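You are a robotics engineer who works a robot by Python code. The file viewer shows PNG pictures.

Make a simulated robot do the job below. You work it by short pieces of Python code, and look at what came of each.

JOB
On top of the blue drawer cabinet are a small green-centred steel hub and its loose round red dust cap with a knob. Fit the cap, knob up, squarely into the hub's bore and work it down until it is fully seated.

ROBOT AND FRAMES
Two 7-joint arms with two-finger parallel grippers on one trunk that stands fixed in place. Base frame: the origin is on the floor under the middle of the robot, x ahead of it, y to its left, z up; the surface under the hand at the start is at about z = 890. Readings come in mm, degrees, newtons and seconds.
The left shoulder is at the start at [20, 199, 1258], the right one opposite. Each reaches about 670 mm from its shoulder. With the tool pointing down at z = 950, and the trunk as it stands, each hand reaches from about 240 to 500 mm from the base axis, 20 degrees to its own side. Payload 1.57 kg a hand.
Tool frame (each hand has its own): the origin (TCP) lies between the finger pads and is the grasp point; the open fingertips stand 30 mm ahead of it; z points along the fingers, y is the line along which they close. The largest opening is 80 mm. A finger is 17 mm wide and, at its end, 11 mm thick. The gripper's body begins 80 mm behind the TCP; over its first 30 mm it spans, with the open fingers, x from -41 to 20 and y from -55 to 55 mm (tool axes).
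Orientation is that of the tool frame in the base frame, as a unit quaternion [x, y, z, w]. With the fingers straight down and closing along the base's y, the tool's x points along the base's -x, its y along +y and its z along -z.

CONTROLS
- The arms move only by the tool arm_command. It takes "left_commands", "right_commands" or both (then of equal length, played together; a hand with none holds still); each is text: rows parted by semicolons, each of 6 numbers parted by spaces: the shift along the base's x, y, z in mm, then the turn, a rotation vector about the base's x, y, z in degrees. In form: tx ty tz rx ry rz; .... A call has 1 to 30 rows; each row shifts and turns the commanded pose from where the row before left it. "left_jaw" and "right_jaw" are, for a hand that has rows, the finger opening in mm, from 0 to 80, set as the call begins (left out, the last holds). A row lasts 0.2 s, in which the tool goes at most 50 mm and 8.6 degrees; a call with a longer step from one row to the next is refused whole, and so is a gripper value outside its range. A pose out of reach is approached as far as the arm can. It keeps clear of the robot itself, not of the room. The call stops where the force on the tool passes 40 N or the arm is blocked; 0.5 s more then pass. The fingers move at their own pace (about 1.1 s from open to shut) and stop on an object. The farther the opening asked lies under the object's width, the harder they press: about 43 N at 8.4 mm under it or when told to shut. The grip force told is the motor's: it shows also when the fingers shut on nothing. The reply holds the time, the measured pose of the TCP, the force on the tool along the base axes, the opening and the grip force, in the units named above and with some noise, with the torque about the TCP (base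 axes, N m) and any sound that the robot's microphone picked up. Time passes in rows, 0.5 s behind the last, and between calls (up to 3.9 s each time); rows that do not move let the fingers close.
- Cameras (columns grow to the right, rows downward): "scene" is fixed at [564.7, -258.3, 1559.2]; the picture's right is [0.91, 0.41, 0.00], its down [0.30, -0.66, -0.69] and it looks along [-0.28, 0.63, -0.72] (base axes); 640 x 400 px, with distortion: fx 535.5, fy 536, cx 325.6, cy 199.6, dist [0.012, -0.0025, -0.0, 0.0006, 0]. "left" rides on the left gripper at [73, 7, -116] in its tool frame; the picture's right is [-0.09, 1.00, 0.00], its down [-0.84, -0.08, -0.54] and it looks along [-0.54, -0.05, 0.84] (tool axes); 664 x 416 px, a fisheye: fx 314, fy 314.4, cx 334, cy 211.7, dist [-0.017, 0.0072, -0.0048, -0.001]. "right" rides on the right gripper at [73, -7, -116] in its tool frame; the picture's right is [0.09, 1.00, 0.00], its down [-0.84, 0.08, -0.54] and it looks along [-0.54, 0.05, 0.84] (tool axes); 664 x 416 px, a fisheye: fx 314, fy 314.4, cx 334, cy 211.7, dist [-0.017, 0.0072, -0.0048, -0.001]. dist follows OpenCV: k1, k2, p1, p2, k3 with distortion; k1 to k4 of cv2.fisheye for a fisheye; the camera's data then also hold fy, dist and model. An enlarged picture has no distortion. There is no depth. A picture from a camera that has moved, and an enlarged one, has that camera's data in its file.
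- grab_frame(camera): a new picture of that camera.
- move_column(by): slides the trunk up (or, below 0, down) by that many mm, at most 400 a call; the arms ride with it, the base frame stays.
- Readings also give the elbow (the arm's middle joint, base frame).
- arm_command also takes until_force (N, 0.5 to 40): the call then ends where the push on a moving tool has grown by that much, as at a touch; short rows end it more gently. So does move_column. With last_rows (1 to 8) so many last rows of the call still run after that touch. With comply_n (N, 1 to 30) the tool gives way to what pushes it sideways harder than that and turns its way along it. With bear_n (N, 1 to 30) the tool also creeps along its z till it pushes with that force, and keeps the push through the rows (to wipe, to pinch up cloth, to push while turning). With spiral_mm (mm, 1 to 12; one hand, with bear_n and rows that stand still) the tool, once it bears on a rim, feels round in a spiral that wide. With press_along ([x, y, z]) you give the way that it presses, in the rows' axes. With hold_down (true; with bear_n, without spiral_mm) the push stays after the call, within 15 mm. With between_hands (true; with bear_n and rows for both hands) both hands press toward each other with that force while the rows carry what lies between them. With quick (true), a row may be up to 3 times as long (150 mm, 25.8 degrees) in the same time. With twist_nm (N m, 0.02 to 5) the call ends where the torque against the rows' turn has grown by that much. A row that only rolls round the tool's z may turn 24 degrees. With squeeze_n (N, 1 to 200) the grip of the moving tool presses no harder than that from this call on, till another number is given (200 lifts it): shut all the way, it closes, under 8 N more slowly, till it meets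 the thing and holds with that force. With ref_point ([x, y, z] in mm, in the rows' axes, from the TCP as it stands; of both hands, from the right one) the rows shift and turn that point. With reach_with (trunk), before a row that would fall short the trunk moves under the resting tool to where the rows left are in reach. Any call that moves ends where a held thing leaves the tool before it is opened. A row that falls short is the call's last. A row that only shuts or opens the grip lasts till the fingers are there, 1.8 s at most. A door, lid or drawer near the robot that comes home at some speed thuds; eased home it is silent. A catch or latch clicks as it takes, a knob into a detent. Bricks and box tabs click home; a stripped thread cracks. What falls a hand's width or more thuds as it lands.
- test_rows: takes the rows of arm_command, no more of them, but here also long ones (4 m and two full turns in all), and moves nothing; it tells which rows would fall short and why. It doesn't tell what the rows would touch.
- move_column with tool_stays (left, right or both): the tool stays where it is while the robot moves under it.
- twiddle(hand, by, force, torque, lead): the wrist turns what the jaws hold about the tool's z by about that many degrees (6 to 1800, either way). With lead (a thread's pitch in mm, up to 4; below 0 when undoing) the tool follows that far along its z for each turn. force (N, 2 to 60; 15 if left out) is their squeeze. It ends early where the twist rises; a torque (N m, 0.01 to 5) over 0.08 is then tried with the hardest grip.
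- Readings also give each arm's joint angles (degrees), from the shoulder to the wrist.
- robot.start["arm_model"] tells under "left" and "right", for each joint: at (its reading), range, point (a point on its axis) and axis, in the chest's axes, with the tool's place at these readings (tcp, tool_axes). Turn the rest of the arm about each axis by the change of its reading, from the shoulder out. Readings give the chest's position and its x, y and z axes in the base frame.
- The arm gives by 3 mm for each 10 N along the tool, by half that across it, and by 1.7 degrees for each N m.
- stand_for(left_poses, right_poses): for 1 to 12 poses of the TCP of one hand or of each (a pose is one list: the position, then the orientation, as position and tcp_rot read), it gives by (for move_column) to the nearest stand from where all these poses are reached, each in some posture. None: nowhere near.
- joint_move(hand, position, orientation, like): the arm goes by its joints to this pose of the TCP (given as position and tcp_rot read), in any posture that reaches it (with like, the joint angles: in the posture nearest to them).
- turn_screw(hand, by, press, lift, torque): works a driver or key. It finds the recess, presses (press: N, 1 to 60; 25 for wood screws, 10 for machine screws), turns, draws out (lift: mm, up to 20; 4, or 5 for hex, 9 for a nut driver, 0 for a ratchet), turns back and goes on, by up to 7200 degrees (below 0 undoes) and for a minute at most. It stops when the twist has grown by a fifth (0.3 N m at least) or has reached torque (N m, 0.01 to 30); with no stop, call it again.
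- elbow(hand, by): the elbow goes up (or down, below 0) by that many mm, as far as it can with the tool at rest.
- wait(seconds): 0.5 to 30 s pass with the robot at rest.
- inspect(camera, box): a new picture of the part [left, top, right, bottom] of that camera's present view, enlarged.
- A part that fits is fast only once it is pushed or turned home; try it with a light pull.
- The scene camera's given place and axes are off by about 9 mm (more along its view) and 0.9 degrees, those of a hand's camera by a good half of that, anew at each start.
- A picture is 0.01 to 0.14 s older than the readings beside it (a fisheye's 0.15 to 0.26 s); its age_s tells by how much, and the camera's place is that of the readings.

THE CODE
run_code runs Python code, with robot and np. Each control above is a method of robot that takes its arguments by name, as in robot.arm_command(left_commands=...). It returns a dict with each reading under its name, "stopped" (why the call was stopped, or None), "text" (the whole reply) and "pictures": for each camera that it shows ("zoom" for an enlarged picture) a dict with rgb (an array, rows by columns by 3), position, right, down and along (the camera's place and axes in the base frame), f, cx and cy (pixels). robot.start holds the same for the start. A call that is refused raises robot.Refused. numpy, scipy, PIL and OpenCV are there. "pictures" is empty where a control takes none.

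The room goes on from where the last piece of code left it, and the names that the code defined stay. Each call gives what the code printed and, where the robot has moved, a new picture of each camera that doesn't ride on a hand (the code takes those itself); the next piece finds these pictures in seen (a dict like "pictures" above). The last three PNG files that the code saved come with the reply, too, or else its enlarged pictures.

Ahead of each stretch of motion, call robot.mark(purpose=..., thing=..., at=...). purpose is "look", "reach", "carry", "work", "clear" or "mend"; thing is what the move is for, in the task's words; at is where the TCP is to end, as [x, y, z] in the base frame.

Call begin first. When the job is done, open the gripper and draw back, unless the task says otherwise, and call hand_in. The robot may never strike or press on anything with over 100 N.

Request:
begin()

```text
The code runs in /workdir/runs/start0.
time_s: 0.0
left_position: [385.3, 291.3, 1100.9]
left_tcp_rot: [0.0, 1.0, 0.0, 0.0]
left_contact_force: [-0.4, -0.6, 0.4]
left_wrist_torque: [0.04, -0.04, -0.02]
left_gripper_width: 80.2
left_gripper_force: 0.0
left_joint angles: [73.0, 47.3, -49.6, 82.4, 73.5, -115.2, 27.3]
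left_elbow: [193.9, 360.6, 1220.6]
right_position: [348.1, -22.0, 1143.8]
right_tcp_rot: [0.0, 1.0, 0.0, 0.0]
right_contact_force: [0.7, 0.5, -1.1]
right_wrist_torque: [-0.02, 0.0, 0.04]
right_gripper_width: 80.0
right_gripper_force: 0.1
right_joint angles: [91.8, 8.5, -69.2, 80.6, -91.7, 111.0, -108.0]
right_elbow: [262.4, -209.4, 1274.9]
trunk travel left (down, up): [-633.0, 607.0]
chest position: [-0.0, 0.8, 1258.6]
chest axes: [[1.0, 0.0004, 0.0], [-0.0004, 1.0, 0.0], [0.0, 0.0, 1.0]]
at 0 s; pictures: scene
```

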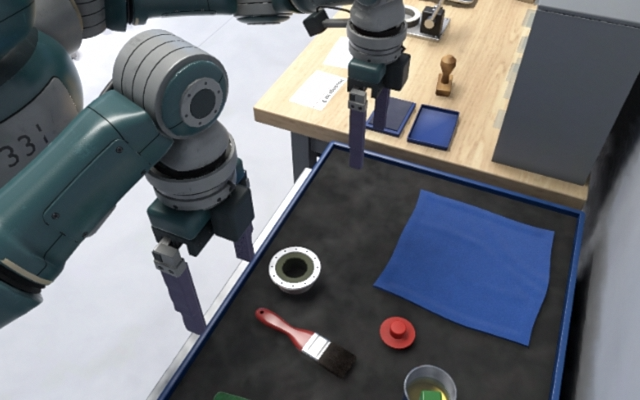

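```python
from PIL import Image
import json
print(robot.start.keys())
s=robot.start['pictures']['scene']
print({k:v for k,v in s.items() if k!='rgb'})
def save(p,name,sc=1):
    im=Image.fromarray(np.asarray(p['rgb']).astype(np.uint8))
    if sc!=1: im=im.resize((int(im.width*sc),int(im.height*sc)),Image.LANCZOS)
    im.save(name)
z1=robot.inspect(camera='scene',box=[255,235,335,305])['pictures']['zoom']
z2=robot.inspect(camera='scene',box=[360,300,440,365])['pictures']['zoom']
r0=robot.grab_frame(camera='right')['pictures']['right']
for p in (z1,z2,r0): print(p['rgb'].shape,{k:v for k,v in p.items() if k!='rgb'})
save(z1,'z1.png');save(z2,'z2.png');save(r0,'r0.png',1.5)
```

```text
dict_keys(['stopped', 'text', 'time_s', 'left_position', 'left_tcp_rot', 'left_contact_force', 'left_wrist_torque', 'left_gripper_width', 'left_gripper_force', 'left_joint angles', 'left_elbow', 'right_position', 'right_tcp_rot', 'right_contact_force', 'right_wrist_torque', 'right_gripper_width', 'right_gripper_force', 'right_joint angles', 'right_elbow', 'trunk travel left (down, up)', 'chest position', 'chest axes', 'pictures', 'arm_model'])
{'position': array([ 564.7, -258.3, 1559.2]), 'right': array([0.9115, 0.4113, 0.    ]), 'down': array([ 0.2981, -0.6606, -0.689 ]), 'along': array([-0.2834,  0.628 , -0.7248]), 'f': 535.5, 'cx': 325.6, 'cy': 199.6, 'fy': 536.0, 'dist': array([ 0.012 , -0.0025, -0.    ,  0.0006,  0.    ]), 'model': 'radial', 'age_s': 0.028}
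(397, 640, 3) {'position': array([ 564.7, -258.3, 1559.2]), 'right': array([0.9115, 0.4113, 0.    ]), 'down': array([ 0.2981, -0.6606, -0.689 ]), 'along': array([-0.2834,  0.628 , -0.7248]), 'f': 3040.6, 'cx': 493.7, 'cy': -201.1, 'age_s': 0.028}
(397, 640, 3) {'position': array([ 564.7, -258.3, 1559.2]), 'right': array([0.9115, 0.4113, 0.    ]), 'down': array([ 0.2981, -0.6606, -0.689 ]), 'along': array([-0.2834,  0.628 , -0.7248]), 'f': 3278.3, 'cx': -135.0, 'cy': -613.5, 'age_s': 0.028}
(416, 664, 3) {'position': array([ 274.9,  -28.6, 1261. ]), 'right': array([-9.500e-02,  9.955e-01, -4.000e-04]), 'down': array([0.8368, 0.0801, 0.5416]), 'along': array([ 0.5392,  0.0512, -0.8406]), 'f': 314.0, 'cx': 334.0, 'cy': 211.7, 'fy': 314.4, 'dist': array([-0.017 ,  0.0072, -0.0048, -0.001 ]), 'model': 'fisheye', 'age_s': 0.208}
at 0 s; pictures: z1.png, z2.png, r0.png
```

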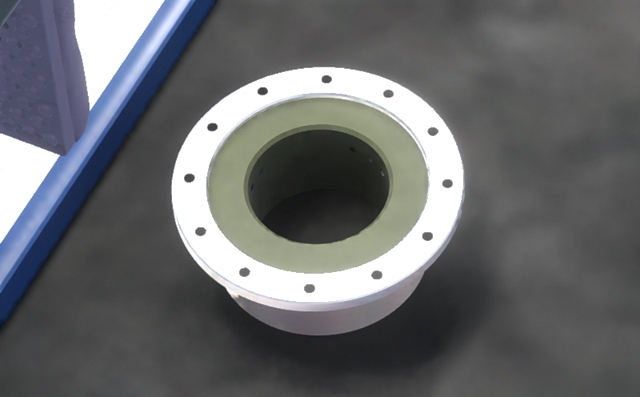

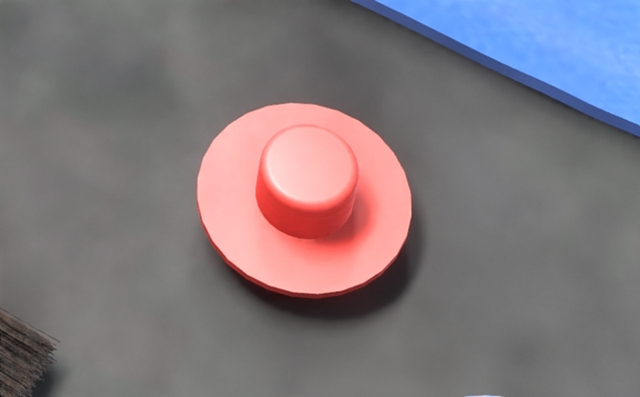

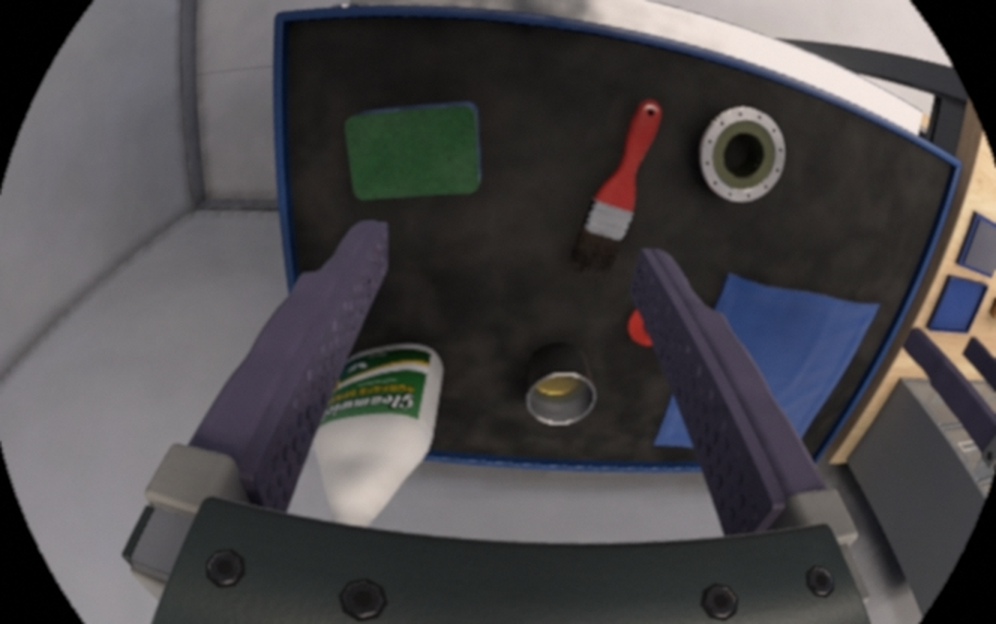

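```python
l0=robot.grab_frame(camera='left')['pictures']['left']
print({k:v for k,v in l0.items() if k!='rgb'})
save(l0,'l0.png',1.5)
zr=robot.inspect(camera='right',box=[450,60,545,145])['pictures']['zoom']
print({k:v for k,v in zr.items() if k!='rgb'})
save(zr,'zr.png')
s0=robot.grab_frame(camera='scene')['pictures']['scene']
save(s0,'s0.png',2)
```

```text
{'position': array([ 313.1,  297.7, 1216.8]), 'right': array([9.090e-02, 9.958e-01, 9.000e-04]), 'down': array([ 0.8371, -0.0769,  0.5416]), 'along': array([ 0.5394, -0.0485, -0.8406]), 'f': 314.0, 'cx': 334.0, 'cy': 211.7, 'fy': 314.4, 'dist': array([-0.017 ,  0.0072, -0.0048, -0.001 ]), 'model': 'fisheye', 'age_s': 0.171}
{'position': array([ 274.9,  -28.6, 1261. ]), 'right': array([-9.500e-02,  9.955e-01, -4.000e-04]), 'down': array([0.8368, 0.0801, 0.5416]), 'along': array([ 0.5392,  0.0512, -0.8406]), 'f': 1318.7, 'cx': -521.0, 'cy': 906.6, 'age_s': 0.208}
at 0 s; pictures: l0.png, zr.png, s0.png
```

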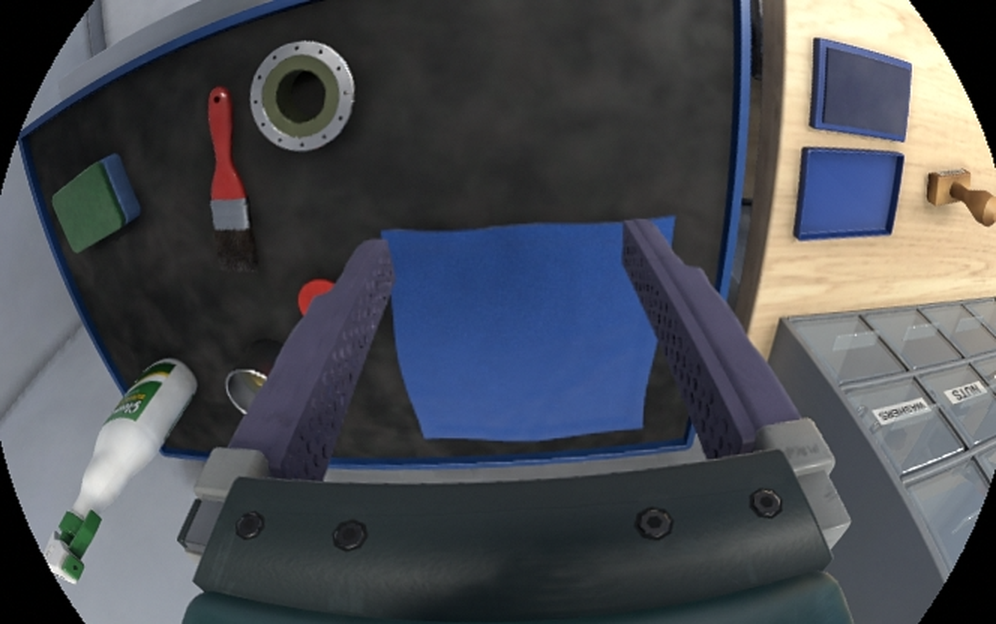

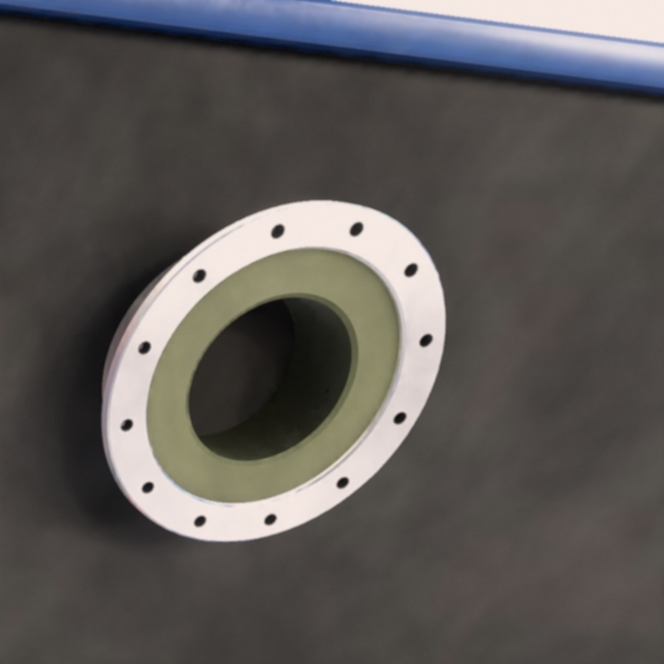

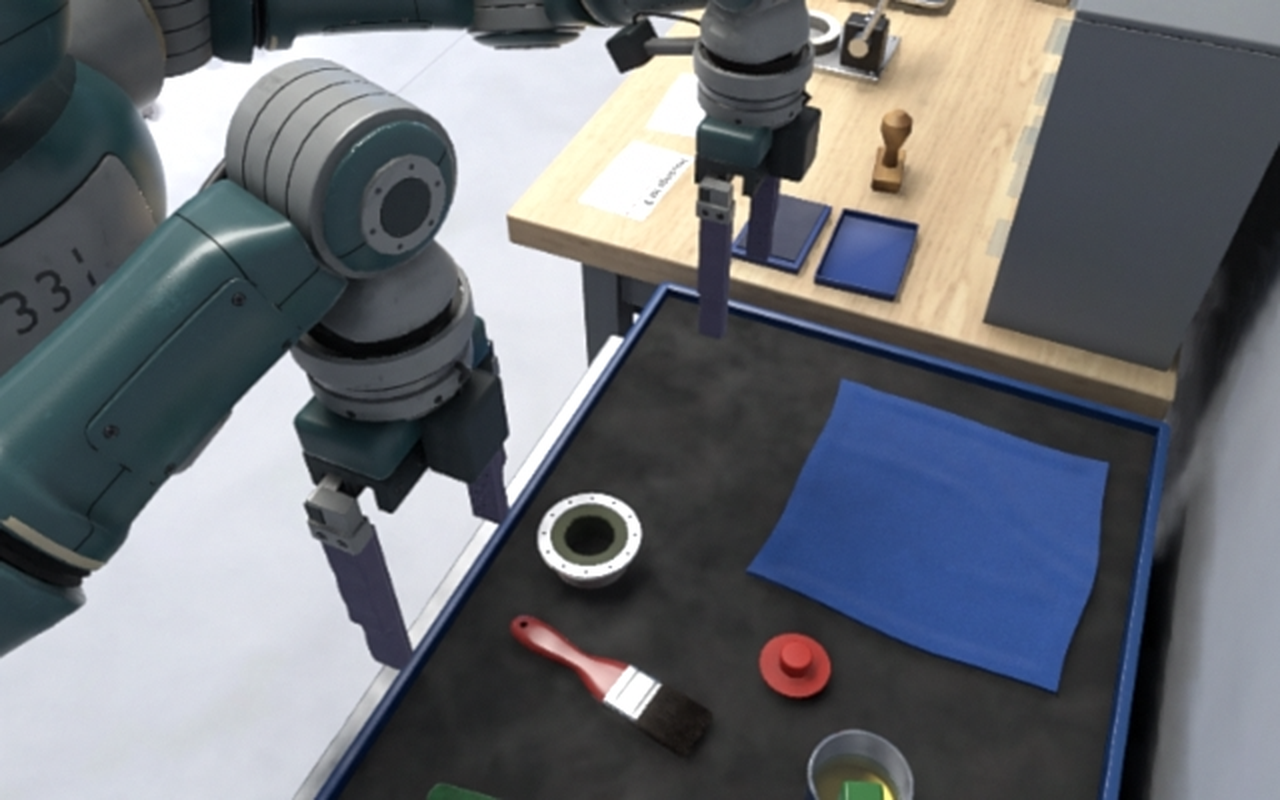

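```python
zl=robot.inspect(camera='left',box=[155,15,250,110])['pictures']['zoom']
save(zl,'zl.png')
zlc=robot.inspect(camera='left',box=[180,170,250,230])['pictures']['zoom']
save(zlc,'zlc.png')
zrc=robot.inspect(camera='right',box=[395,185,465,250])['pictures']['zoom']
save(zrc,'zrc.png')
import cv2
def ray(p,u,v):
    x=(u-p['cx'])/p['f']; y=(v-p['cy'])/p.get('fy',p['f'])
    m=p.get('model')
    if m=='fisheye':
        K=np.array([[p['f'],0,p['cx']],[0,p['fy'],p['cy']],[0,0,1.]])
        x,y=cv2.fisheye.undistortPoints(np.array([[[u,v]]],float),K,np.array(p['dist'],float))[0,0]
    elif m=='radial':
        K=np.array([[p['f'],0,p['cx']],[0,p['fy'],p['cy']],[0,0,1.]])
        x,y=cv2.undistortPoints(np.array([[[u,v]]],float),K,np.array(p['dist'],float))[0,0]
    d=x*np.array(p['right'])+y*np.array(p['down'])+np.array(p['along'])
    return np.array(p['position'],float),d/np.linalg.norm(d)
def atz(p,u,v,z):
    o,d=ray(p,u,v); return o+d*(z-o[2])/d[2]
def tri(rs):
    A=np.zeros((3,3));b=np.zeros(3)
    for o,d in rs:
        M=np.eye(3)-np.outer(d,d);A+=M;b+=M@o
    X=np.linalg.solve(A,b)
    return X,[float(np.linalg.norm(np.cross(X-o,d))) for o,d in rs]
print('hub',tri([ray(z1,318,183),ray(zr,274,375),ray(l0,302/1.5,95/1.5)]))
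print('hub',tri([ray(zr,274,375),ray(l0,302/1.5,95/1.5)]))
print('cloth corner',tri([ray(s0,748/2,571/2),ray(r0,730/1.5,274/1.5),ray(l0,382/1.5,230/1.5)]))
print('brush hole',tri([ray(s0,523/2,626/2),ray(r0,650/1.5,112/1.5),ray(l0,218/1.5,98/1.5)]))
for z in (890,900,910,920): print(atz(z2,304,198,z),atz(z2,309,165,z))
```

```text
hub (array([322.97262398, 165.92678276, 911.77483019]), [7.805061025816199, 8.333103299899541, 1.7337564945469814])
hub (array([321.33835362, 169.20632873, 922.5430012 ]), [0.23338154889858298, 0.23338154889846863])
cloth corner (array([438.76248331, 197.65690244, 891.18024148]), [7.556174090908363, 8.86238439445234, 3.6465806787697175])
brush hole (array([308.19987131,  85.95030547, 890.24086576]), [6.455891488862966, 7.165501724340596, 2.6832503214062275])
[499.26419714 130.02288284 890.        ] [497.54022843 138.53582618 890.        ]
[500.24201847 124.22009021 900.        ] [498.54381139 132.6058228  900.        ]
[501.21983979 118.41729758 910.        ] [499.54739435 126.67581942 910.        ]
[502.19766111 112.61450495 920.        ] [500.55097731 120.74581604 920.        ]
at 0 s; pictures: zl.png, zlc.png, zrc.png
```

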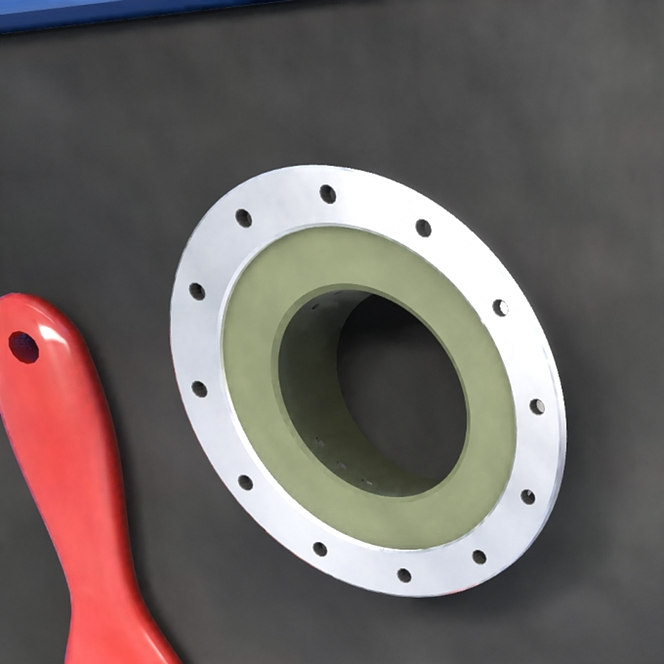

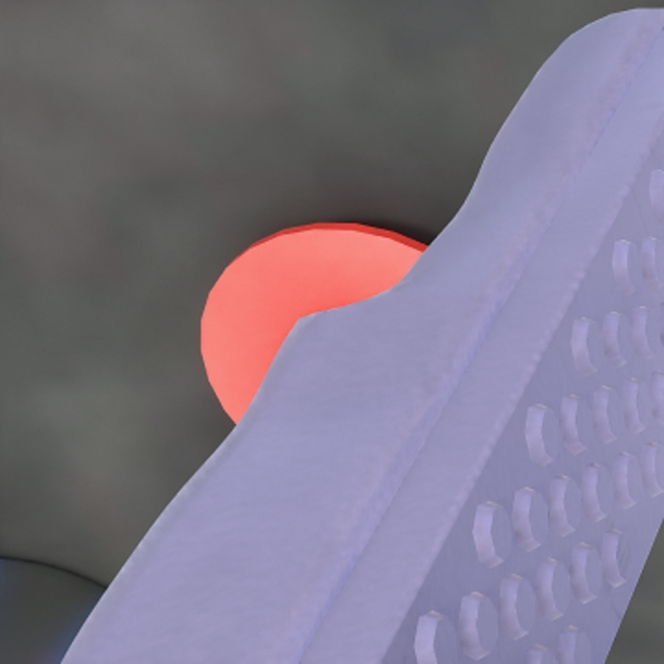

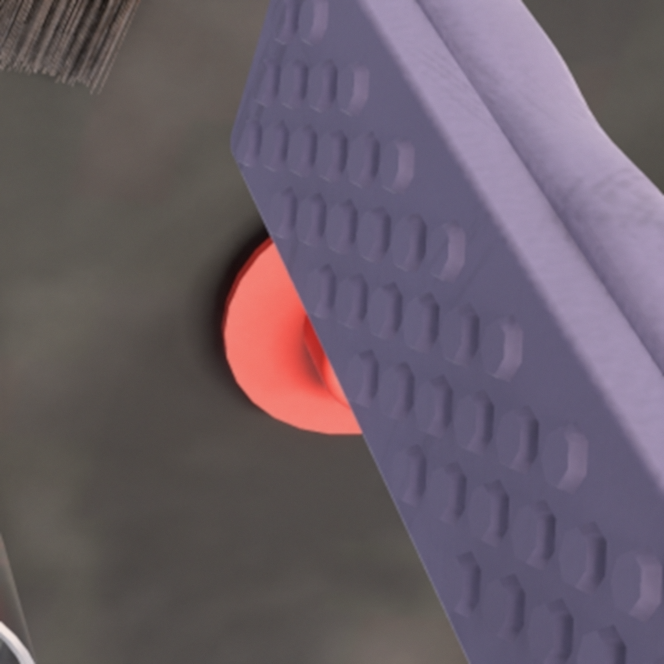

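```python
from scipy import ndimage as ndi
from scipy.optimize import least_squares
from scipy.spatial.transform import Rotation as Rot
def refine(p,pts,r=13):
    g=np.asarray(p['rgb']).astype(float).mean(2);out=[]
    for u,v in pts:
        w=g[v-r:v+r+1,u-r:u+r+1]; yy,xx=np.mgrid[-r:r+1,-r:r+1]
        m=(w<160)&(xx**2+yy**2<=r*r)
        out.append((u+xx[m].mean(),v+yy[m].mean()))
    return np.array(out)
hs=refine(z1,[(326,79),(388,93),(433,131),(447,183),(427,236),(377,275),(309,288),(244,272),(200,231),(189,178),(212,127),(263,91)],9)
hr=refine(zr,[(278,231),(356,229),(411,270),(426,340),(400,418),(342,483),(270,520),(200,521),(148,487),(126,425),(144,347),(199,276)],11)
hl=np.array([(328,194),(423.5,228),(501,308),(537.5,406.5),(528.5,497),(479,557),(404,575),(320,549),(245.5,482.5),(199,389),(197,291),(243.5,217.5)])
def circ(P):
    P=np.array(P)[:,:2];A=np.c_[2*P,np.ones(len(P))];c=np.linalg.lstsq(A,(P**2).sum(1),rcond=None)[0]
    r=np.sqrt(c[2]+c[0]**2+c[1]**2);return c[:2].round(2),round(r,2),round(np.std(np.linalg.norm(P-c[:2],axis=1)),3)
for z in (912,917,922,927):
  for n,p,h in (('s',z1,hs),('r',zr,hr),('l',zl,hl)):
    P=np.array([atz(p,u,v,z) for u,v in h]);c=circ(P)
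    a=np.degrees(np.arctan2(P[:,1]-c[0][1],P[:,0]-c[0][0]))
    print(z,n,c,a.round(0) if z==922 else '')
print('bore',circ([atz(zl,u,v,922) for u,v in [(279,360),(350,291),(468,420),(400,497),(310,450),(440,341)]]))
print('green',circ([atz(zl,u,v,922) for u,v in [(224,340),(330,227),(517,430),(410,549)]]))
print('flange',circ([atz(zl,u,v,922) for u,v in [(171,310),(315,165),(560,435),(420,597)]]))
print('cap',circ([atz(z2,u,v,903) for u,v in [(197,192),(295,103),(412,203),(312,294)]]))
print('knob',circ([atz(z2,u,v,920) for u,v in [(260,165),(307,124),(358,170),(311,210)]]))
print(robot.stand_for(left_poses=[[500,135,935,0,1,0,0],[322,168,950,0,1,0,0]]))
print(robot.test_rows(left_commands='115 -156 -100 0 0 0; 0 0 -66 0 0 0; 0 0 60 0 0 0; -178 33 0 0 0 0; 0 0 -45 0 0 0')['text'])
```

```text
912 s (array([326.36, 157.61]), np.float64(33.89), np.float64(0.046)) 
912 r (array([324.4 , 176.08]), np.float64(35.62), np.float64(0.059)) 
912 l (array([322.51, 162.04]), np.float64(34.13), np.float64(0.053)) 
917 s (array([328.21, 154.4 ]), np.float64(33.63), np.float64(0.046)) 
917 r (array([323.69, 173.14]), np.float64(35.11), np.float64(0.059)) 
917 l (array([322.36, 164.27]), np.float64(33.57), np.float64(0.052)) 
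922 s (array([330.05, 151.19]), np.float64(33.37), np.float64(0.045)) [ 113.   83.   53.   23.   -7.  -37.  -67.  -97. -127. -157.  173.  143.]
922 r (array([322.98, 170.21]), np.float64(34.6), np.float64(0.058)) [-158.  172.  142.  112.   82.   52.   22.   -8.  -38.  -68.  -98. -128.]
922 l (array([322.2 , 166.49]), np.float64(33.01), np.float64(0.051)) [ 172.  142.  112.   82.   52.   22.   -8.  -38.  -68.  -98. -128. -158.]
927 s (array([331.89, 147.97]), np.float64(33.11), np.float64(0.045)) 
927 r (array([322.27, 167.28]), np.float64(34.09), np.float64(0.057)) 
927 l (array([322.05, 168.72]), np.float64(32.45), np.float64(0.05)) 
bore (array([322.31, 167.59]), np.float64(17.98), np.float64(0.084))
green (array([322.22, 167.27]), np.float64(27.87), np.float64(0.009))
flange (array([322.26, 166.54]), np.float64(37.15), np.float64(0.149))
cap (array([500.47, 122.89]), np.float64(23.9), np.float64(0.048))
knob (array([500.66, 120.37]), np.float64(10.67), np.float64(0.041))
{'stopped': None, 'text': 'by: None', 'by': None, 'pictures': {}}
left hand would fall short: row 1, 2, 3 (row 1: the arm is stretched; short by 39.0 mm and 0.0 degrees; another posture of the arm reaches the last pose; with reach_with the robot looks for a place from which the rows are in reach)
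at 0 s; pictures: scene
```

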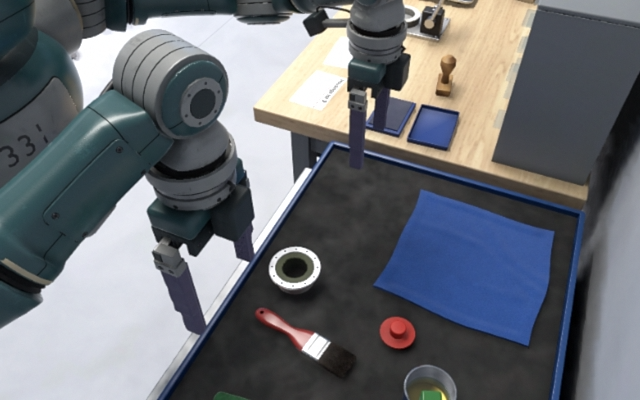

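```python
am=robot.start['arm_model']
print(am)
R0=Rot.from_quat([0,1,0,0])
for hand in ('left','right'):
  for tilt in (0,5,10,15,20,30):
    for yaw in (0,):
        q=(Rot.from_euler('z',yaw,degrees=True)*Rot.from_euler('y',-tilt,degrees=True)*R0).as_quat().tolist()
        kw={hand+'_poses':[[493,139,935]+q]}
        a=robot.stand_for(**kw)['by']
        kw={hand+'_poses':[[322,168,955]+q]}
        b=robot.stand_for(**kw)['by']
        print(hand,tilt,yaw,a,b)
```

```text
{'left': {'at': [72.98, 47.31, -49.63, 82.4, 73.51, -115.17, 27.31], 'range': [[-66.0, 170.0], [-23.0, 147.0], [-147.0, 147.0], [2.0, 144.0], [-164.0, 164.0], [-115.0, 115.0], [-172.0, 172.0]], 'point': [[20.0, 137.8, 0.0], [20.0, 198.9, 0.0], [66.5, 251.7, -14.2], [194.1, 361.2, -35.5], [265.2, 352.8, -12.2], [386.0, 290.5, 51.6], [386.0, 290.5, -3.4]], 'axis': [[0.0, -1.0, 0.0], [0.2926, 0.0, 0.9562], [-0.6484, -0.735, 0.1984], [0.2323, -0.4391, -0.8679], [-0.8044, 0.4149, -0.4252], [-0.4584, -0.8888, 0.0], [0.0, -0.0001, 1.0]], 'slides': [False, False, False, False, False, False, False], 'tcp': [386.0, 290.5, -158.4], 'tool_axes': [[-1.0, -0.0005, 0.0], [-0.0005, 1.0, 0.0001], [0.0, 0.0001, -1.0]]}, 'right': {'at': [91.81, 8.51, -69.25, 80.58, -91.72, 111.02, -107.95], 'range': [[-66.0, 170.0], [-23.0, 147.0], [-147.0, 147.0], [2.0, 144.0], [-164.0, 164.0], [-115.0, 115.0], [-172.0, 172.0]], 'point': [[20.0, -137.8, 0.0], [20.0, -198.9, 0.0], [90.9, -209.6, 2.2], [259.8, -210.1, 16.8], [305.1, -155.2, 41.5], [348.2, -21.8, 95.3], [348.2, -21.8, 40.3]], 'axis': [[0.0, -1.0, 0.0], [0.0315, 0.0, -0.9995], [0.9885, -0.1481, 0.0312], [-0.0819, -0.3504, 0.933], [0.2874, 0.8881, 0.3588], [-0.9514, 0.3079, -0.0001], [0.0001, 0.0, -1.0]], 'slides': [False, False, False, False, False, False, False], 'tcp':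 [348.2, -21.8, -114.7], 'tool_axes': [[-1.0, -0.0004, -0.0001], [-0.0004, 1.0, 0.0], [0.0001, 0.0, -1.0]]}}
left 0 0 None 0.0
left 5 0 None 0.0
left 10 0 None 0.0
left 15 0 -100.0 0.0
left 20 0 -100.0 0.0
left 30 0 -100.0 0.0
right 0 0 None None
right 5 0 None None
right 10 0 None None
right 15 0 None None
right 20 0 None None
right 30 0 None None
at 0 s; pictures: scene
```

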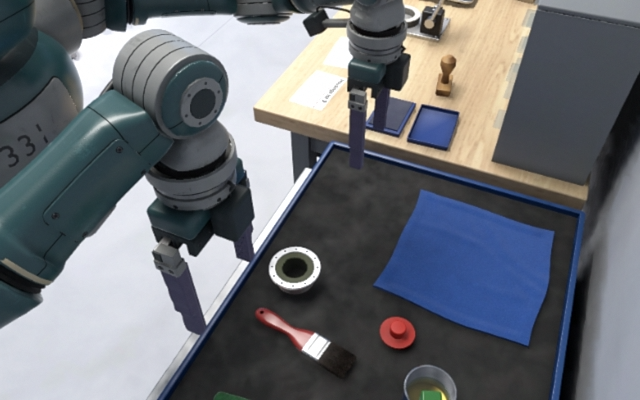

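```python
print('cup rim',tri([ray(s0,860/2,777/2),ray(r0,561/1.5,397/1.5)]))
X=tri([ray(s0,860/2,777/2),ray(r0,561/1.5,397/1.5)])[0]
print(atz(r0,595/1.5,397/1.5,X[2]),atz(r0,527/1.5,397/1.5,X[2]))
p0=np.array(robot.start['left_position'])
for tilt in (8,10,12,14,16):
    t=np.radians(tilt); zt=np.array([np.sin(t),0,-np.cos(t)])
    g=np.array([493,139,915])-22*zt
    h=g-70*zt
    hub=np.array([322,168,935])-22*zt
    pts=[h,g,g+[-10,0,60],hub+[0,0,40],hub]
    rows=[];prev=p0
    for i,p in enumerate(pts):
        d=p-prev;prev=p
        rows.append(f'{d[0]:.1f} {d[1]:.1f} {d[2]:.1f} 0 {-tilt if i==0 else 0} 0')
    print(tilt,robot.test_rows(left_commands=';'.join(rows))['text'])
```

```text
cup rim (array([564.6346058 ,  52.35588593, 935.24069996]), [3.476585840379371, 3.476585840379443])
[564.48192667  88.49812372 935.24069996] [569.35411796  23.81457992 935.24069996]
8 every row is in reach
10 every row is in reach
12 every row is in reach
14 every row is in reach
16 every row is in reach
at 0 s; pictures: scene
```

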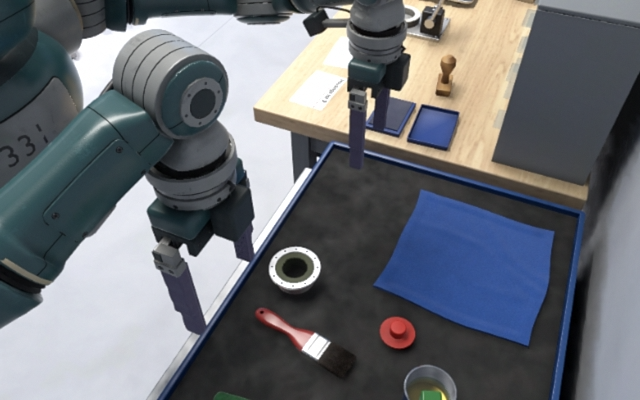

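```python
cmd={'p':p0.copy(),'R':R0}
log=[]
def ease(n):
    s=np.linspace(0,1,n+1); return 0.5*(3*s**2-2*s**3)+0.5*s
def rows_to(p,R=None,n=None,via=None):
    p=np.array(p,float); R=cmd['R'] if R is None else R
    rv=(R*cmd['R'].inv()).as_rotvec(degrees=True)
    a=cmd['p']
    if n is None: n=int(max(2,np.ceil(np.linalg.norm(p-a)/25),np.ceil(np.linalg.norm(rv)/5)))
    s=ease(n)[:,None]
    P=a+(p-a)*s if via is None else (1-s)**2*a+2*s*(1-s)*np.array(via)+s**2*p
    D=np.c_[np.diff(P,axis=0),np.diff(s,axis=0)*rv]
    return D,p,R
def txt(D): return ';'.join(' '.join(f'{x:.3f}' for x in r) for r in D)
def show(r):
    for k in ('stopped','time_s','left_position','left_tcp_rot','left_contact_force','left_wrist_torque','left_gripper_width','left_gripper_force','left_joint angles','chest position'): print(k,r.get(k))
def go(p,R=None,n=None,via=None,**kw):
    D,p,R=rows_to(p,R,n,via)
    r=robot.arm_command(left_commands=txt(D),**kw)
    cmd['p']=p;cmd['R']=R;log.append(r);show(r);return r
tilt=10;t=np.radians(tilt); zt=np.array([np.sin(t),0,-np.cos(t)])
Rg=Rot.from_euler('y',-tilt,degrees=True)*R0
h=np.array([493,139,915])-(22+50)*zt
robot.mark(purpose='reach',thing='red dust cap',at=(np.array([493,139,915])-22*zt).round(1).tolist())
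r1=go(h,Rg,n=10,via=[465,150,1065],left_jaw=50)
l1=robot.grab_frame(camera='left')['pictures']['left'];save(l1,'l1.png',1.5)
print({k:v for k,v in l1.items() if k!='rgb'})
```

```text
stopped None
time_s 2.5
left_position [480.3, 138.2, 983.3]
left_tcp_rot [-0.002, 0.996, 0.0, 0.088]
left_contact_force [-0.8, -0.1, -0.2]
left_wrist_torque [-0.02, -0.02, -0.03]
left_gripper_width 50.0
left_gripper_force 0.0
left_joint angles [72.3, 16.4, -69.9, 54.2, 61.9, -83.4, 34.9]
chest position [-0.0, 0.8, 1258.3]
{'position': array([ 389.1,  145. , 1086.3]), 'right': array([0.0884, 0.996 , 0.016 ]), 'down': array([ 0.7299, -0.0757,  0.6794]), 'along': array([ 0.6778, -0.0485, -0.7336]), 'f': 314.0, 'cx': 334.0, 'cy': 211.7, 'fy': 314.4, 'dist': array([-0.017 ,  0.0072, -0.0048, -0.001 ]), 'model': 'fisheye', 'age_s': 0.159}
at 3 s; pictures: scene, l1.png
```

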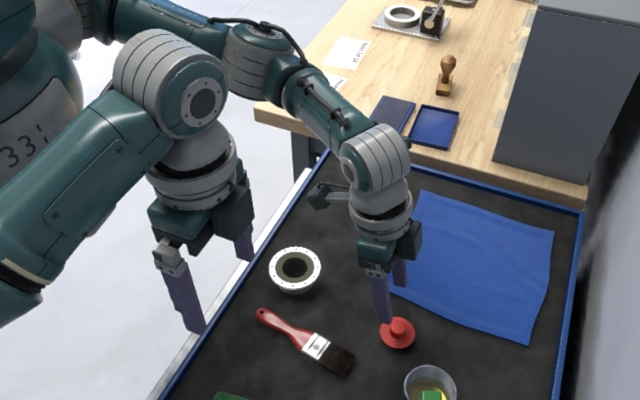

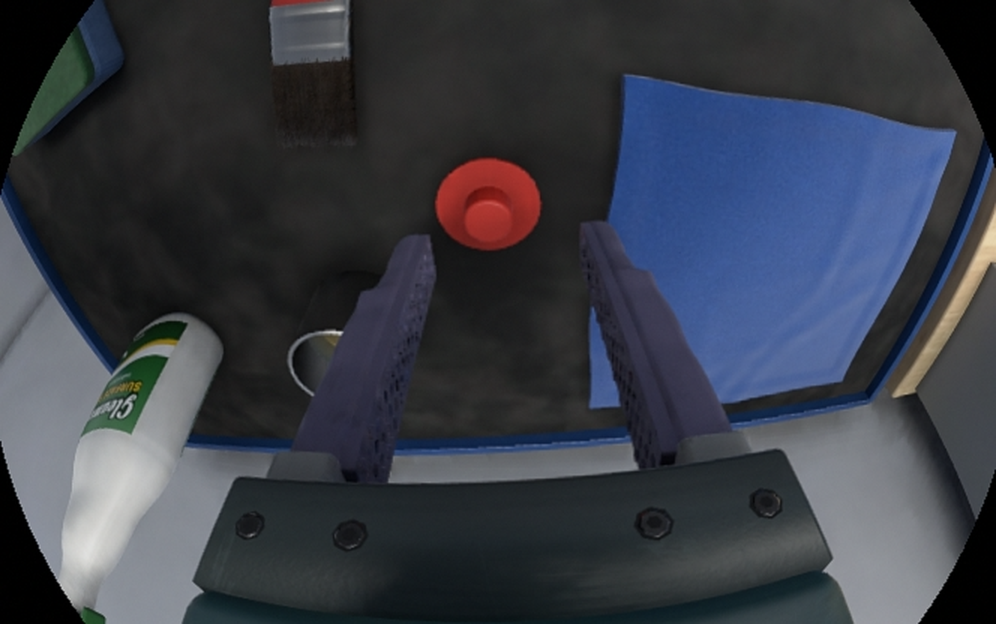

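```python
a1=robot.inspect(camera='left',box=[255,75,425,205])['pictures']['zoom'];save(a1,'a1.png',1.5)
b1=robot.inspect(camera='scene',box=[350,270,440,356])['pictures']['zoom'];save(b1,'b1.png',1.5)
rr1=robot.grab_frame(camera='right')['pictures']['right'];save(rr1,'rr1.png',1.5)
print(a1['rgb'].shape,b1['rgb'].shape)
```

```text
(664, 664, 3) (397, 640, 3)
at 3 s; pictures: a1.png, b1.png, rr1.png
```

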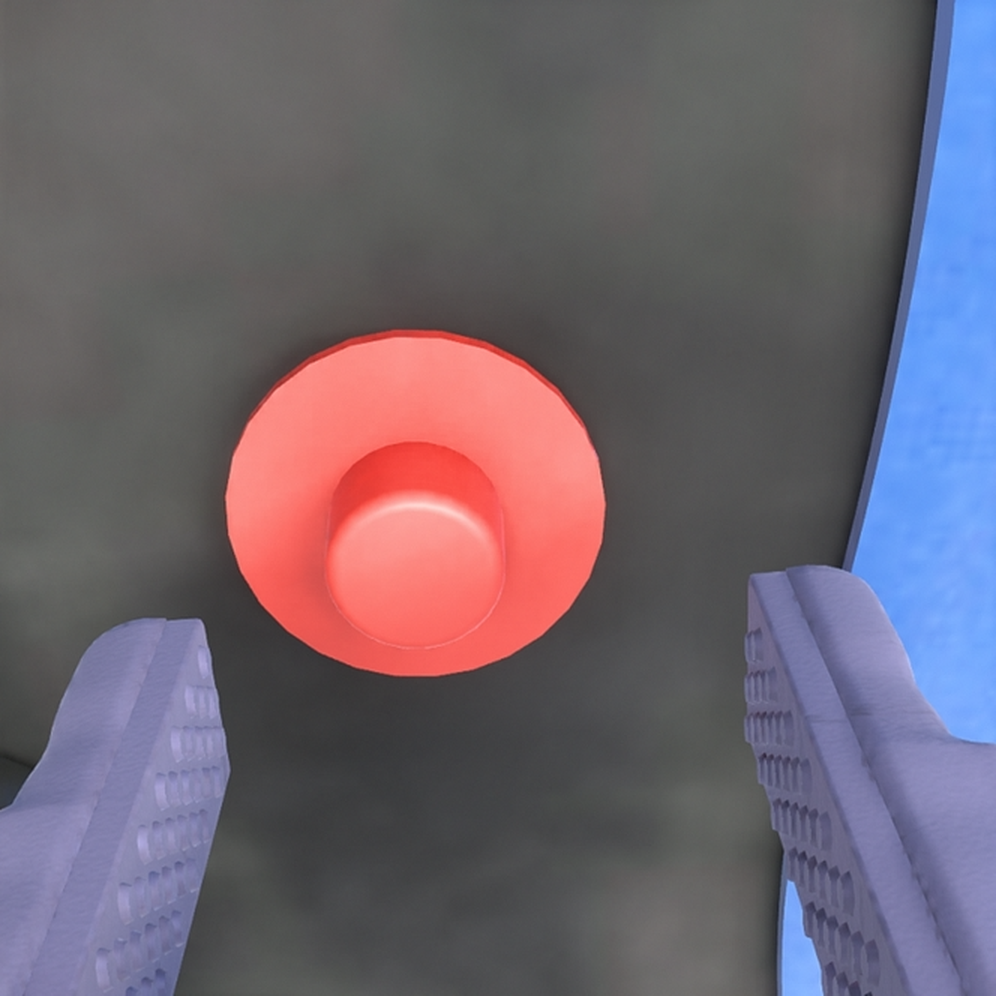

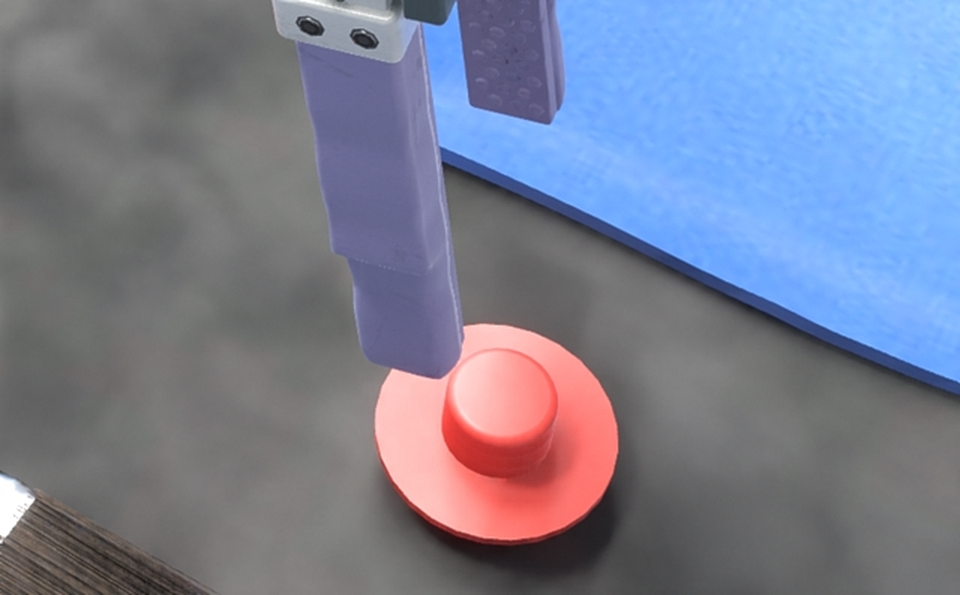

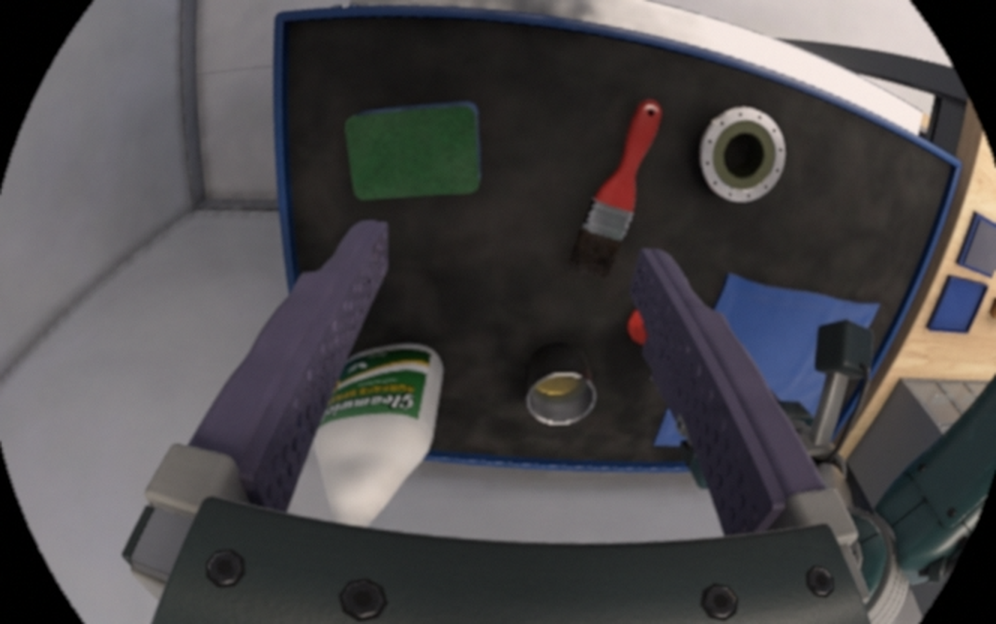

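```python
def crop(p,u,v,r=14,sc=10):
    im=Image.fromarray(np.asarray(p['rgb']).astype(np.uint8)).crop((int(u)-r,int(v)-r,int(u)+r,int(v)+r)).resize((2*r*sc,2*r*sc),Image.BICUBIC)
    return im
def sc_(u,v,s): return ((u+.5)/s-.5,(v+.5)/s-.5)
def camray(p,u,v):
    o,d=ray(p,u,v);M=np.c_[p['right'],p['down'],p['along']]
    return o,M,np.linalg.solve(M,d)
def corr(cr,c):
    o,M,d=cr
    d=M@Rot.from_rotvec(c[3:6],degrees=True).apply(d)
    return o+M@c[:3],d/np.linalg.norm(d)
pts={
'c1':[('s',s0,sc_(748,571,2)),('r',r0,sc_(730,274,1.5)),('l',l0,sc_(382,230,1.5)),('l',l1,sc_(624,75,1.5))],
'c2':[('s',s0,sc_(842,379,2)),('r',r0,sc_(879,304,1.5)),('l',l0,sc_(675,216,1.5)),('l',l1,sc_(955,132,1.5))],
'c3':[('s',s0,sc_(1108,463,2)),('l',l0,sc_(643,428,1.5)),('l',l1,sc_(842,381,1.5))],
'c4':[('s',s0,sc_(1057,690,2)),('r',r0,sc_(655,445,1.5)),('l',l0,sc_(425,437,1.5)),('l',l1,sc_(590,408,1.5))],
'bh':[('s',s0,sc_(523,626,2)),('r',r0,sc_(650,112,1.5)),('l',zl,(24,347))],
}
pts={k:[(c,camray(p,*uv),0.8/p['f'] if p['f']<600 else 2/p['f']) for c,p,uv in v] for k,v in pts.items()}
def toolpose(r,h='left'): return np.array(r[h+'_position']),Rot.from_quat(r[h+'_tcp_rot'])
# circles: name -> list of (cam, camray)
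def cl(c,p,uvs,s=1): return [(c,camray(p,*sc_(u,v,s))) for u,v in uvs]
circs={'bolt':cl('s',z1,hs)+cl('r',zr,hr)+cl('l',zl,hl),
'fl':cl('s',z2,[(197,192),(295,103),(412,203),(312,294)])+cl('l',a1,[(226,497),(415,337),(605,503),(420,676),(280,624),(560,615)],1.5)+cl('l',zlc,[(201,340),(335,230),(236,422),(420,248),(225,272)])+cl('r',zrc,[(226,335),(340,434),(268,243),(262,408)]),
'kn':cl('s',z2,[(260,165),(307,124),(358,170)])+cl('l',a1,[(326,570),(505,570),(417,649)],1.5)}
P1,Q1=toolpose(r1)
fing=[('l',camray(a1,*sc_(201,619,1.5)),P1,Q1,1,-25),('l',camray(a1,*sc_(229,772,1.5)),P1,Q1,-1,-25),('l',camray(a1,*sc_(750,575,1.5)),P1,Q1,1,25),('l',camray(a1,*sc_(745,728,1.5)),P1,Q1,-1,25),
('s',camray(b1,*sc_(470,106,1.5)),P1,Q1,1,25),('s',camray(b1,*sc_(551,123,1.5)),P1,Q1,-1,25)]
def solve(verbose=True):
    pk=list(pts);ck=list(circs)
    x0=[0]*18+[8.5,30]
    for k in pk: x0+=list(tri([corr(cr,np.zeros(6)) for c,cr,s in pts[k]])[0])
    for k in ck: x0+=cinit[k]
    def un(x):
        C={'s':x[:6],'l':x[6:12],'r':x[12:18]};i=20
        P={k:x[i+3*j:i+3*j+3] for j,k in enumerate(pk)};i+=3*len(pk)
        K={k:x[i+4*j:i+4*j+4] for j,k in enumerate(ck)}
        return C,x[18:20],P,K
    def res(x):
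        C,F,P,K=un(x);e=[]
        e+=list(C['s']/[6,6,9,.6,.6,.6])+list(C['l']/[3,3,4,.35,.35,.35])+list(C['r']/[3,3,4,.35,.35,.35])+[(F[0]-8.5)/1,(F[1]-30)/.7]
        for k in pk:
            for c,cr,s in pts[k]:
                o,d=corr(cr,C[c]);v=P[k]-o;e+=list(np.cross(v/np.linalg.norm(v),d)/s)
        for k in ck:
            for c,cr in circs[k]:
                o,d=corr(cr,C[c]);X=o+d*(K[k][2]-o[2])/d[2];e.append((np.linalg.norm(X[:2]-K[k][:2])-K[k][3])/.4)
        for c,cr,Pp,Q,sx,y in fing:
            o,d=corr(cr,C[c]);X=Pp+Q.apply([sx*F[0],y,F[1]]);e+=list(np.cross(X-o,d)/.6)
        return np.array(e)
    s=least_squares(res,np.array(x0,float));C,F,P,K=un(s.x)
    sd=un(np.sqrt(np.diag(np.linalg.inv(s.jac.T@s.jac))))
    if verbose:
        print('cost',s.cost,len(s.fun),len(x0),'max',abs(s.fun).max().round(1))
        for k in C: print(k,C[k].round(2),sd[0][k].round(2))
        print(F)
        for k in P: print(k,P[k].round(1))
        for k in K: print(k,K[k].round(1),sd[3][k].round(1))
    return C,F,P,K
cinit={'bolt':[322,168,922,33.5],'fl':[495,132,903,24],'kn':[495,132,918,10.7]}
C,F,P,K=solve()
```

```text
cost 18.519964124431482 153 47 max 3.1
s [-0.8   0.05  1.72  0.28  0.28  0.44] [3.41 3.39 2.32 0.25 0.26 0.19]
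l [-1.8   3.1   1.53 -0.4  -0.11 -0.22] [0.45 0.72 1.02 0.17 0.12 0.17]
r [-3.14 -0.58 12.5   0.03 -0.33 -0.43] [1.6  1.71 1.31 0.21 0.21 0.2 ]
[ 8.14928974 29.60009313]
c1 [441.4 192.6 892.4]
c2 [447.7 416.7 891.9]
c3 [672.8 408.4 895. ]
c4 [667.5 185.  893.5]
bh [312.9  81.9 896.6]
bolt [328.  160.4 917.   33.7] [0.6 0.6 1.1 0.1]
fl [499.9 129.9 897.8  24.1] [0.5 0.4 1.  0.2]
kn [499.7 130.  910.8  10.9] [0.5 0.4 1.1 0.2]
at 3 s; pictures: none, as the robot has not moved
```

```python
g=np.array([499.8,130,906])-25*zt
robot.mark(purpose='reach',thing='red dust cap',at=g.round(1).tolist())
off=cmd['p']-np.array(r1['left_position'])
print(off)
r2=go(g-4*zt+off,n=5,via=g-32*zt+off,left_jaw=38)
l2=robot.grab_frame(camera='left')['pictures']['left']
a2=robot.inspect(camera='left',box=[255,90,425,230])['pictures']['zoom'];save(a2,'a2.png',1.5)
b2=robot.inspect(camera='scene',box=[355,290,440,365])['pictures']['zoom'];save(b2,'b2.png',1.5)
save(l2,'l2.png',1.5)
```

```text
[0.19733121 0.8        2.60615822]
stopped None
time_s 3.9
left_position [494.8, 129.4, 935.1]
left_tcp_rot [-0.001, 0.996, -0.001, 0.087]
left_contact_force [-0.2, 0.6, -0.1]
left_wrist_torque [0.0, -0.01, 0.01]
left_gripper_width 38.0
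left_gripper_force 0.1
left_joint angles [70.6, 4.1, -69.9, 28.2, 60.7, -72.2, 23.7]
chest position [-0.0, 0.7, 1258.3]
at 4 s; pictures: scene, a2.png, b2.png, l2.png
```

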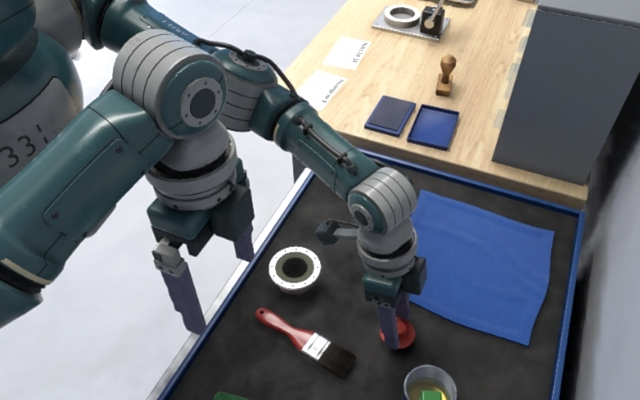

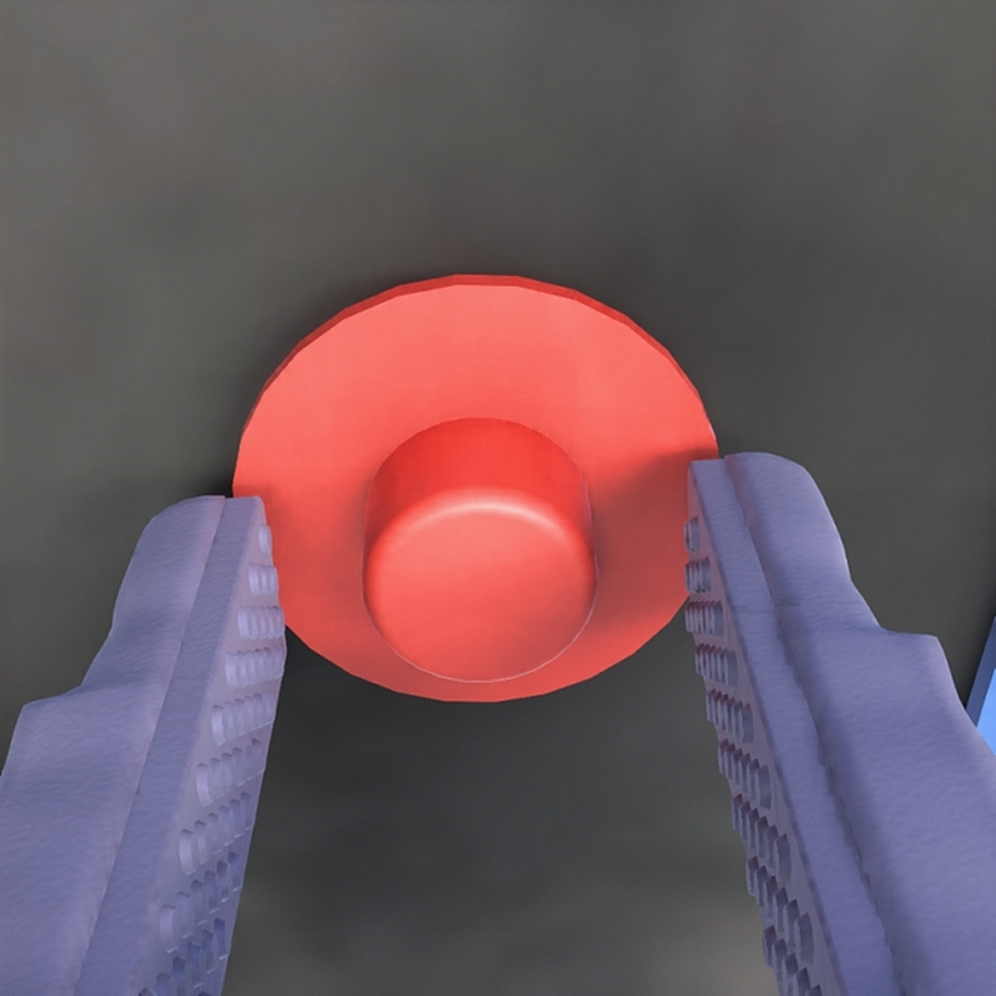

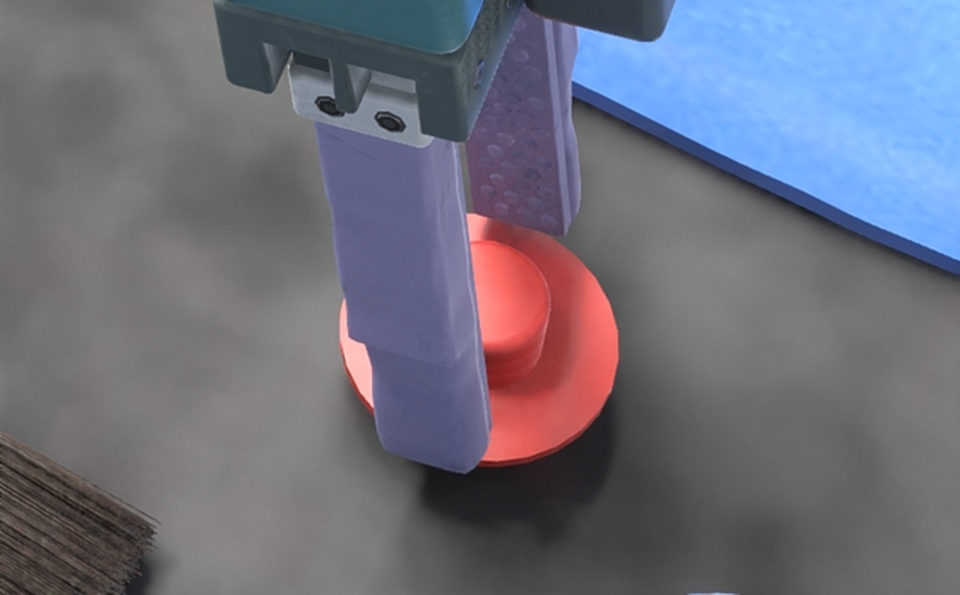

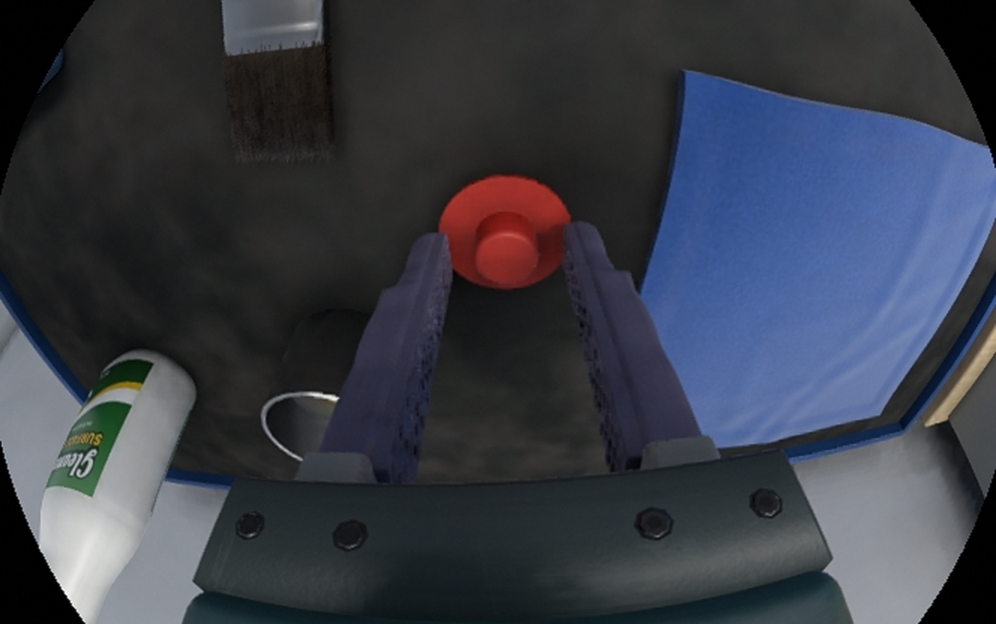

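```python
P2,Q2=toolpose(r2)
circs['fl']+=cl('l',a2,[(233,490),(480,284),(718,455),(485,702),(300,641),(672,622),(330,324),(630,324)],1.5)
circs['kn']+=cl('l',a2,[(363,580),(598,580),(481,681)],1.5)
fing+=[('l',camray(a2,*sc_(262,498,1.5)),P2,Q2,1,-19),('l',camray(a2,*sc_(286,645,1.5)),P2,Q2,-1,-19),('l',camray(a2,*sc_(690,463,1.5)),P2,Q2,1,19),
('s',camray(b2,*sc_(474,213,1.5)),P2,Q2,1,19),('s',camray(b2,*sc_(564,236,1.5)),P2,Q2,-1,19)]
pts['c1'].append(('l',camray(l2,*sc_(683,70,1.5)),.8/314))
C,F,P,K=solve()
print(P2+Q2.apply([0,0,30]),P2+Q2.apply([8.5,0,30]))
```

```text
cost 29.024579402616624 182 47 max 3.3
s [-2.18 -0.54  4.48  0.2   0.42  0.47] [3.29 3.28 2.02 0.24 0.24 0.18]
l [-1.85  1.88  2.31 -0.71 -0.2  -0.16] [0.34 0.58 0.91 0.12 0.09 0.16]
r [-2.09 -0.62 13.17 -0.03 -0.44 -0.42] [1.53 1.7  1.25 0.2  0.2  0.19]
[ 8.01082682 29.6244938 ]
c1 [442.2 191.9 892.2]
c2 [448.8 416.  891.2]
c3 [673.1 407.1 895.7]
c4 [667.2 184.2 894.4]
bh [313.6  82.2 896.6]
bolt [328.7 160.5 917.   33.6] [0.5 0.5 1.  0.1]
fl [500.  129.6 898.5  24. ] [0.3 0.3 0.9 0.1]
kn [499.8 129.7 911.3  10.8] [0.4 0.3 0.9 0.2]
[500.00132815 129.34543747 905.55438766] [491.63007132 129.32701886 904.08071203]
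at 4 s; pictures: none, as the robot has not moved
```

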